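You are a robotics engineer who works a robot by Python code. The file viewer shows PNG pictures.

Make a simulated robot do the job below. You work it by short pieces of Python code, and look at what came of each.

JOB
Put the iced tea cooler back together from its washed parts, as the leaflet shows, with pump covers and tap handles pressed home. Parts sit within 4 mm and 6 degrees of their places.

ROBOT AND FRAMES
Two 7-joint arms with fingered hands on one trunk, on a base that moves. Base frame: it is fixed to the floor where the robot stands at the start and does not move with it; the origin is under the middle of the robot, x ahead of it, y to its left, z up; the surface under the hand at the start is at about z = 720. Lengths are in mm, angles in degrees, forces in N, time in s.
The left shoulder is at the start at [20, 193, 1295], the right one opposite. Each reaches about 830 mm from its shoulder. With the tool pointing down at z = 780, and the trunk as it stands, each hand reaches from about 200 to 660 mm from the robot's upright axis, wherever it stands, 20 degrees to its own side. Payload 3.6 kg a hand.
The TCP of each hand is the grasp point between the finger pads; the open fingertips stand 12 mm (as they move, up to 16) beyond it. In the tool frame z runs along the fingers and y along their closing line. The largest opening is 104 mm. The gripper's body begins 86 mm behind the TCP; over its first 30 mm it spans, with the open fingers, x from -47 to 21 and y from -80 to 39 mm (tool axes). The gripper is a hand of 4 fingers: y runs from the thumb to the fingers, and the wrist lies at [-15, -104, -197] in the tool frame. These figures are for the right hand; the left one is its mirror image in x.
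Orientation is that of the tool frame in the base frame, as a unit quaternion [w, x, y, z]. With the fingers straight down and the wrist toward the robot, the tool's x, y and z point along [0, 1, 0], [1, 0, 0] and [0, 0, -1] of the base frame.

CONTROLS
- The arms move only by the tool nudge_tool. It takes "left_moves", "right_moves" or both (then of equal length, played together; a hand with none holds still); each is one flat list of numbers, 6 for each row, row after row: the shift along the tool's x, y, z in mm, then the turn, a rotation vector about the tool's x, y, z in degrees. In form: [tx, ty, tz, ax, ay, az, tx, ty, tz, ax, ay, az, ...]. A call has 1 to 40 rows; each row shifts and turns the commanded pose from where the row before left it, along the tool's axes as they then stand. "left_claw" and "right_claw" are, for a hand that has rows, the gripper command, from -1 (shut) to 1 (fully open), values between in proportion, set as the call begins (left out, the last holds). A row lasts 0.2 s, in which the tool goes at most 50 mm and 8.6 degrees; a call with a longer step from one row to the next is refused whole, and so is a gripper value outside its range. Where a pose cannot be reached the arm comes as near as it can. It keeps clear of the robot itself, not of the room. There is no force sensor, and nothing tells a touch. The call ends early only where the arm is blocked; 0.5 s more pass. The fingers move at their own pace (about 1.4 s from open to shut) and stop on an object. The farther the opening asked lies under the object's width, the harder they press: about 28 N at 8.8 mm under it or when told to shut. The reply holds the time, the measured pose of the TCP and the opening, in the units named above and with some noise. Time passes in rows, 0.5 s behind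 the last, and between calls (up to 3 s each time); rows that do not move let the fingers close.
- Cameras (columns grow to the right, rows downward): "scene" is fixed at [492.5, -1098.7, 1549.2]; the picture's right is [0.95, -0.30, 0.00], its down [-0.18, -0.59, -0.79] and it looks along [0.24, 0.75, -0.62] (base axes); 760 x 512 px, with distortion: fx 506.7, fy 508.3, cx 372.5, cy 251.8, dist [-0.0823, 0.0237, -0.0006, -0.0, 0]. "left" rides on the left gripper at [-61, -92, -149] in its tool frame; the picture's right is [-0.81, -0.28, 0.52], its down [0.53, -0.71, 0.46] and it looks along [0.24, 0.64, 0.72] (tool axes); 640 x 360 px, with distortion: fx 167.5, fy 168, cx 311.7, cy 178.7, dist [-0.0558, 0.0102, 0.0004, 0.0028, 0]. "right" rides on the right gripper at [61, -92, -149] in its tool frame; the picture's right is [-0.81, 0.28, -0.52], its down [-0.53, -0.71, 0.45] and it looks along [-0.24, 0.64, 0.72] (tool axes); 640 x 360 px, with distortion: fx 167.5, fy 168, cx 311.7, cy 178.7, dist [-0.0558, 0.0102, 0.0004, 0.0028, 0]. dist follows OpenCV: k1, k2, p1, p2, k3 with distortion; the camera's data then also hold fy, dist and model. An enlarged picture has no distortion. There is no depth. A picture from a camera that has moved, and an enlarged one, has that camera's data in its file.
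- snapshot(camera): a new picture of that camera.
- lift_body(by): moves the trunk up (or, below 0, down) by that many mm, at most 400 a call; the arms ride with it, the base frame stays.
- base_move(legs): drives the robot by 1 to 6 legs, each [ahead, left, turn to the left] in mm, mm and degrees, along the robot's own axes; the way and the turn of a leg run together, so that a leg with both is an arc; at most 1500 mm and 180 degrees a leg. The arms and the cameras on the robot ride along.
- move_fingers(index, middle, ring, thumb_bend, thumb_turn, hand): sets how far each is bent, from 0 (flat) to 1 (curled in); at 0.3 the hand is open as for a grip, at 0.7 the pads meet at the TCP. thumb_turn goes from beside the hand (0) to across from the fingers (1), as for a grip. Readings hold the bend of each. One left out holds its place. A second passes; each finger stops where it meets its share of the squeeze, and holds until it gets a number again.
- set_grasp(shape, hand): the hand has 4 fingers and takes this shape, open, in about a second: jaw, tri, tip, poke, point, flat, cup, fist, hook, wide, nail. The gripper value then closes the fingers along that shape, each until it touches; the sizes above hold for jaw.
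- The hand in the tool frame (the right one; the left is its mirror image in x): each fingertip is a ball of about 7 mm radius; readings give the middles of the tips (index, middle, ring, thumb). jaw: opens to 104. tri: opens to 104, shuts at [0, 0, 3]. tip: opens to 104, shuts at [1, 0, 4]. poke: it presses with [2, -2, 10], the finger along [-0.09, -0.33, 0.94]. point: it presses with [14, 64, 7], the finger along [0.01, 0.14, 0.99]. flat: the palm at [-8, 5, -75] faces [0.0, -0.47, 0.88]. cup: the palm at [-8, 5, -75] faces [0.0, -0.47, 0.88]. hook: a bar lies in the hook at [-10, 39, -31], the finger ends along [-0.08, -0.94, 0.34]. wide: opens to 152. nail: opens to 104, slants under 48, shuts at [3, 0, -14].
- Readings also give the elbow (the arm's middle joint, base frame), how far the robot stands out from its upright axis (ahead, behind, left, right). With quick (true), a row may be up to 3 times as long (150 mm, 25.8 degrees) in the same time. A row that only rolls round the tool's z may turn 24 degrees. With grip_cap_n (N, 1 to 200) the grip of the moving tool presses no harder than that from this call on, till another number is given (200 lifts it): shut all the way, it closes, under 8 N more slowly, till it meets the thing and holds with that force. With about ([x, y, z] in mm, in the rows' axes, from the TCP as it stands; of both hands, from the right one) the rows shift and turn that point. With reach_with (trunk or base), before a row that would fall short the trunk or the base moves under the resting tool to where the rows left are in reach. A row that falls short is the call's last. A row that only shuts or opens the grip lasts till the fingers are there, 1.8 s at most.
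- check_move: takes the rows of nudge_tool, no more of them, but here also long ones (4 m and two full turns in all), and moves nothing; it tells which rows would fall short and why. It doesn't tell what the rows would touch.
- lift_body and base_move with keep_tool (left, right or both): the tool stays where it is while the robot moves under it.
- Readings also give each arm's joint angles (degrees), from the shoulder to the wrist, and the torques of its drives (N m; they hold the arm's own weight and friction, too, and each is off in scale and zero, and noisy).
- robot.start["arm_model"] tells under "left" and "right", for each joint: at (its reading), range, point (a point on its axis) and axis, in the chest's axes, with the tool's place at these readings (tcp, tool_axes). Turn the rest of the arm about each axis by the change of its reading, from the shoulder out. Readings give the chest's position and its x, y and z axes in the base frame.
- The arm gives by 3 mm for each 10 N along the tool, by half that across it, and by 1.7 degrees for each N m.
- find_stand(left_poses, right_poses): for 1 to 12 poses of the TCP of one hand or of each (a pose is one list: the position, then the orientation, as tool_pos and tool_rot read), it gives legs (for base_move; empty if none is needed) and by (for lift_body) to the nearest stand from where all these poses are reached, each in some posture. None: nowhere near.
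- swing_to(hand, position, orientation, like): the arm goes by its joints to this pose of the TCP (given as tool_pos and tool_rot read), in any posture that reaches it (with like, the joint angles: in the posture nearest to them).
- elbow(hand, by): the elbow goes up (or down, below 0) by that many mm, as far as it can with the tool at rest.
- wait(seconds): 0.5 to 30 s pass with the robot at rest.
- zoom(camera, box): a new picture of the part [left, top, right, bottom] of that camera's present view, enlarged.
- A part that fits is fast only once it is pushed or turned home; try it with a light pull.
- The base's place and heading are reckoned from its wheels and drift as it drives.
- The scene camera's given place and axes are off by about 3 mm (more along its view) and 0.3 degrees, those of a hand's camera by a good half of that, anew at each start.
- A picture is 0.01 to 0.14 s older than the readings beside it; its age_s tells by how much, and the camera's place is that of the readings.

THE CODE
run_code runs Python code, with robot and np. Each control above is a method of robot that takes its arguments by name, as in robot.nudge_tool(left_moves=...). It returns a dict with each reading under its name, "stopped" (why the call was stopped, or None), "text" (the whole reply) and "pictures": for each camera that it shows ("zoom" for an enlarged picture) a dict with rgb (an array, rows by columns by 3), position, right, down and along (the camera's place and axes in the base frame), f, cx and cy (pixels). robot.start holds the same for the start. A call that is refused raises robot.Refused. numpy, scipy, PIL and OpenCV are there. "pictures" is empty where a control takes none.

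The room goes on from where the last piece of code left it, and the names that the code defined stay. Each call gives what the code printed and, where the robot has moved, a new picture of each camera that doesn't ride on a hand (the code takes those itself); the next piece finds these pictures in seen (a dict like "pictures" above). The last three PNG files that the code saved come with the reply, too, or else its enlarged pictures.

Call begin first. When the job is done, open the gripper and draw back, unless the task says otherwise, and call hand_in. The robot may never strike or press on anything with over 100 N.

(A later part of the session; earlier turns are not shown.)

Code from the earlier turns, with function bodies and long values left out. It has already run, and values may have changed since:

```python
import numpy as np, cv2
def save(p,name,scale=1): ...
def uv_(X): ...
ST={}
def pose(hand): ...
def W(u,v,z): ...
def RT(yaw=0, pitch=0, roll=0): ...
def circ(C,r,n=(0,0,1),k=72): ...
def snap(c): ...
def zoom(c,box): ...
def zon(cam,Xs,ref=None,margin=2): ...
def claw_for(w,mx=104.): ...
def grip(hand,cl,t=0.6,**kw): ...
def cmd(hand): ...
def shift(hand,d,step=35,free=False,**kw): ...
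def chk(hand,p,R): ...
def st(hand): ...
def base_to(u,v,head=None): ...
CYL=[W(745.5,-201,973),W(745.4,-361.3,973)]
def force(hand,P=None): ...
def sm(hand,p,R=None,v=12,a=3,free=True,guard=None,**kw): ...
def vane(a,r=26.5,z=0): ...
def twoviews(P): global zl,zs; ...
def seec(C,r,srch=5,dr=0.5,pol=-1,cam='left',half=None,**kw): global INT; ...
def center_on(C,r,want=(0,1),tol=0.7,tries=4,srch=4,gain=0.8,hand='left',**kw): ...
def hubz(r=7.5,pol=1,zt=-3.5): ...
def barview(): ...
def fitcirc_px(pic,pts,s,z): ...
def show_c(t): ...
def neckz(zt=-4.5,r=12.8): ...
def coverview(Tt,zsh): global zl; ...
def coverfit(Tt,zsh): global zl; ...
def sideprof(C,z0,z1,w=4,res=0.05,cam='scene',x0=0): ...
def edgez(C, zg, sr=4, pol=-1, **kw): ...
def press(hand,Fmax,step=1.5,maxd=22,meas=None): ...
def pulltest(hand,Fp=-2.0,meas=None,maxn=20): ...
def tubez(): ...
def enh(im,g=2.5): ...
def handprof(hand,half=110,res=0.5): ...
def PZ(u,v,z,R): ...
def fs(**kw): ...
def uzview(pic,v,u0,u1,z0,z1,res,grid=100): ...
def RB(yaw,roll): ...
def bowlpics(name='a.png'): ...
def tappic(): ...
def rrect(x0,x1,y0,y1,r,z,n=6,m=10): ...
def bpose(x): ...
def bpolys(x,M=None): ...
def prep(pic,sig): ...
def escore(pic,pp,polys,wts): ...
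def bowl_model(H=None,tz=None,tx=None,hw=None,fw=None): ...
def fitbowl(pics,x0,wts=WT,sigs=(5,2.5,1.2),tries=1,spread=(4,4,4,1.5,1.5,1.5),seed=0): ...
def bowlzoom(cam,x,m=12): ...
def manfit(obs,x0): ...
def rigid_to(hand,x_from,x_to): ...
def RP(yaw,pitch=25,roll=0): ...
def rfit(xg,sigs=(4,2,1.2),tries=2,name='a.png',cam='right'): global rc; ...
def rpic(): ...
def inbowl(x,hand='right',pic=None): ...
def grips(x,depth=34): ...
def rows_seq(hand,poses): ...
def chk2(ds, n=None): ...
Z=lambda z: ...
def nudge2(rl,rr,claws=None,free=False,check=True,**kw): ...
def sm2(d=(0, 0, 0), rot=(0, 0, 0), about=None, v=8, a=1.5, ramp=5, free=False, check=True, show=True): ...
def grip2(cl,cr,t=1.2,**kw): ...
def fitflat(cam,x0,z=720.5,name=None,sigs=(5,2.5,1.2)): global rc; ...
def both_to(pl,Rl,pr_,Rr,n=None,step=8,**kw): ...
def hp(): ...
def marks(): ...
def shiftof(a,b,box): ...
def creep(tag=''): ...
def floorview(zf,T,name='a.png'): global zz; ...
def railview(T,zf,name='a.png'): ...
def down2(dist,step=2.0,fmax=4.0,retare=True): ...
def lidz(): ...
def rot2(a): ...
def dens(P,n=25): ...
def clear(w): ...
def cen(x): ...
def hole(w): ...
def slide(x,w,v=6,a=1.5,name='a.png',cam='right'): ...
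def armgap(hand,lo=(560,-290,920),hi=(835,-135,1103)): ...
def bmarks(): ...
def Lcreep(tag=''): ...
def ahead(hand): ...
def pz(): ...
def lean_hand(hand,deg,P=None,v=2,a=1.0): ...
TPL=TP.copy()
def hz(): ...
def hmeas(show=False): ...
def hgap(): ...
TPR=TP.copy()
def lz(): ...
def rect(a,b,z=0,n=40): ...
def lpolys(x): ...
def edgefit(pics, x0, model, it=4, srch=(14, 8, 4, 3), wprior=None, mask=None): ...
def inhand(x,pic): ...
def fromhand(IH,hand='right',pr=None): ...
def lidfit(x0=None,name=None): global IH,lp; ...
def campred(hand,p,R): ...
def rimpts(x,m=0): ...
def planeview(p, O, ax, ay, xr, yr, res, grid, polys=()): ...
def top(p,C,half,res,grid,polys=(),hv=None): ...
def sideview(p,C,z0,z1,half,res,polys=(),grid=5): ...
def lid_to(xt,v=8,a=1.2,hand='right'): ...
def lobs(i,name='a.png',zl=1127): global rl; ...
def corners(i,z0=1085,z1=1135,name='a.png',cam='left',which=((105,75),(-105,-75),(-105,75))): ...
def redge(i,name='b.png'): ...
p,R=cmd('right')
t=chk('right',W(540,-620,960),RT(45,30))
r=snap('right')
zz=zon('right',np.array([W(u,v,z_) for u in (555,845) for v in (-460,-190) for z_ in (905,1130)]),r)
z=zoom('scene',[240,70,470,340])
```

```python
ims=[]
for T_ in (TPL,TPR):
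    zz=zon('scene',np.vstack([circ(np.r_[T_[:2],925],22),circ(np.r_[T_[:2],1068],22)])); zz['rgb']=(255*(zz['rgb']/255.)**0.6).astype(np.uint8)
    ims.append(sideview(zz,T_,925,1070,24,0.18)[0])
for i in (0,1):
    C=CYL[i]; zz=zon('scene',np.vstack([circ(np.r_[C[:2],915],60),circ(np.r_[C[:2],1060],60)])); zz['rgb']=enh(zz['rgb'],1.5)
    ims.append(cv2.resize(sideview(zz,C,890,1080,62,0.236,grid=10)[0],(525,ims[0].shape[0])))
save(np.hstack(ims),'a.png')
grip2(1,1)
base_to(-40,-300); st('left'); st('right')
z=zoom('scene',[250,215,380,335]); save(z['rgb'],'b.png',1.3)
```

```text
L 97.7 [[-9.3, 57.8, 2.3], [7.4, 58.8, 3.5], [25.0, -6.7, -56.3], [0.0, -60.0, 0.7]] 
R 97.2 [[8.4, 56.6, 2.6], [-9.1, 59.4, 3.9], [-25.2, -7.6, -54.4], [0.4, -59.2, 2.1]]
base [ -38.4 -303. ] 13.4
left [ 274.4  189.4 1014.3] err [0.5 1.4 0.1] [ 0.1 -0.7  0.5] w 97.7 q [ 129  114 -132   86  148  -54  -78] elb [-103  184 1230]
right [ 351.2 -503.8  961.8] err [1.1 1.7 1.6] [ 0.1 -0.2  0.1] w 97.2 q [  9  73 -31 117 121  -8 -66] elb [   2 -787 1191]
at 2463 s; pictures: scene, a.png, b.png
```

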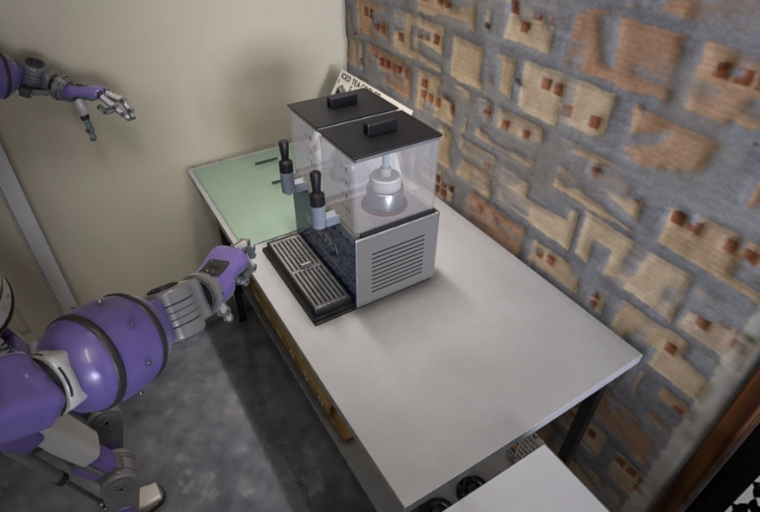

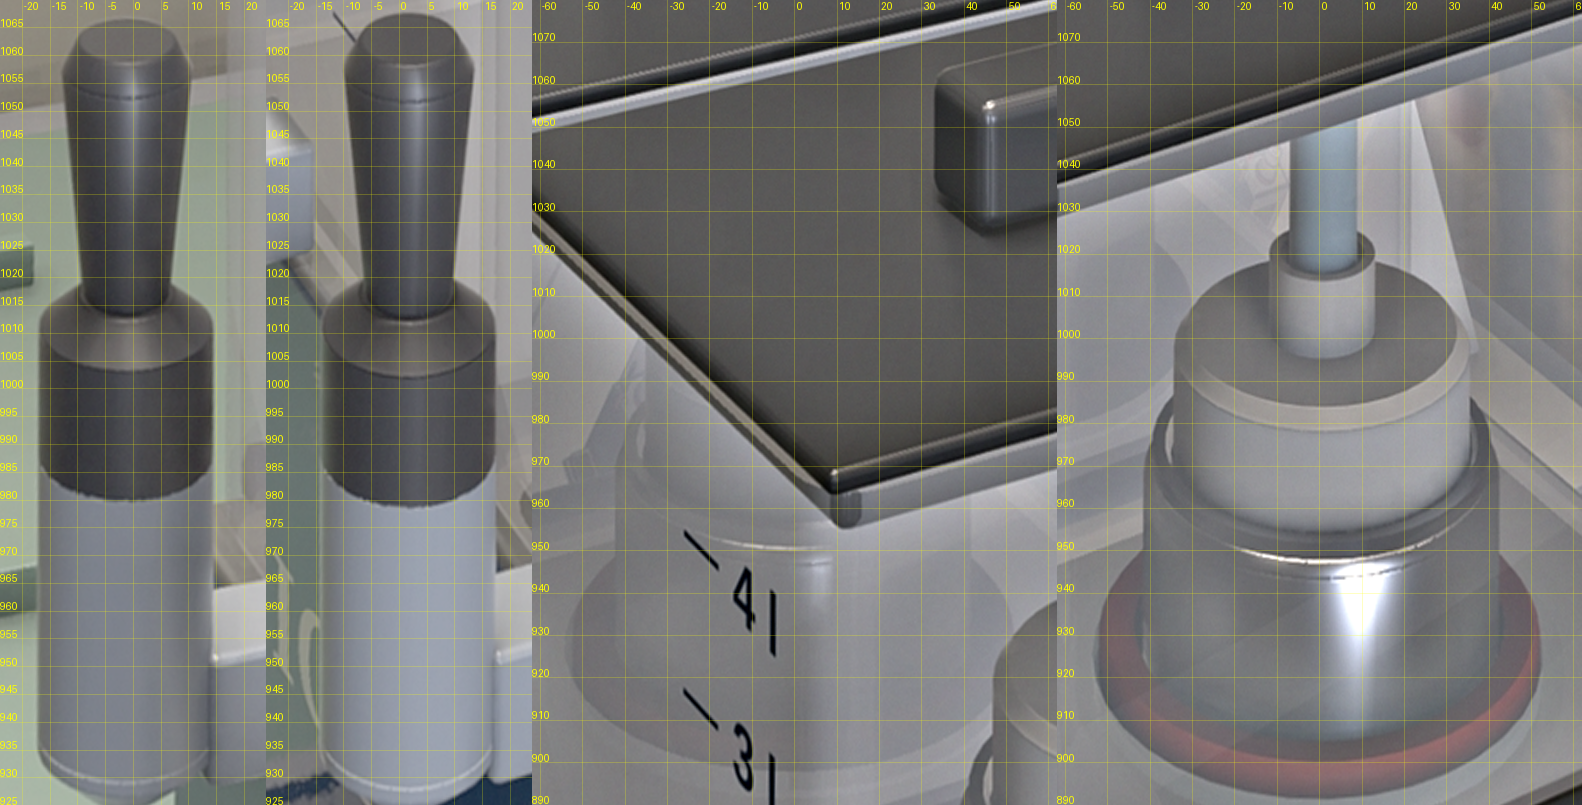

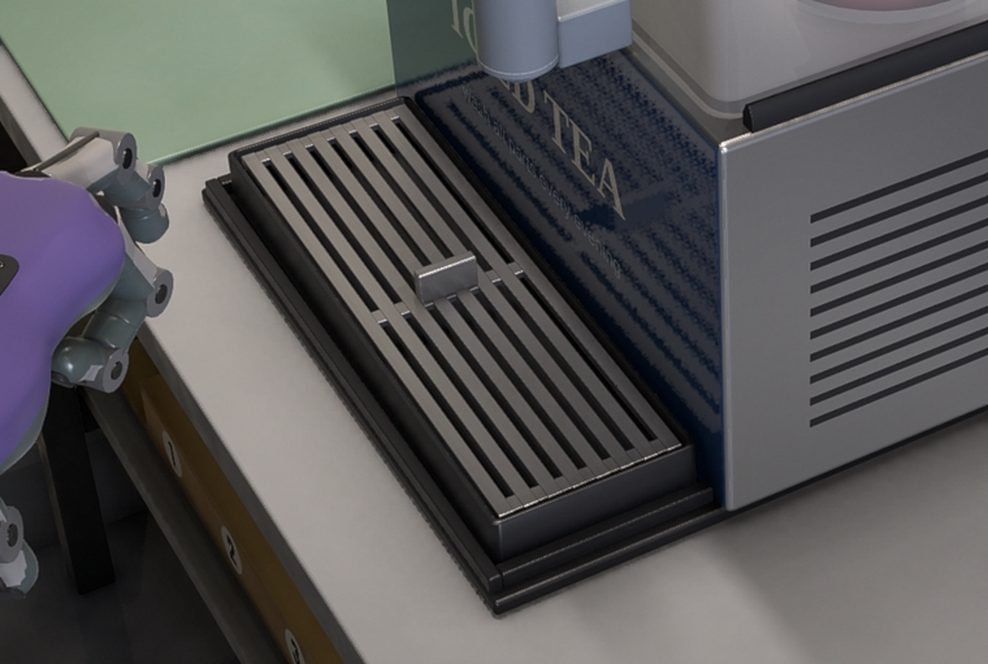

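Request:
hand_in()

```text
Handed in.
```

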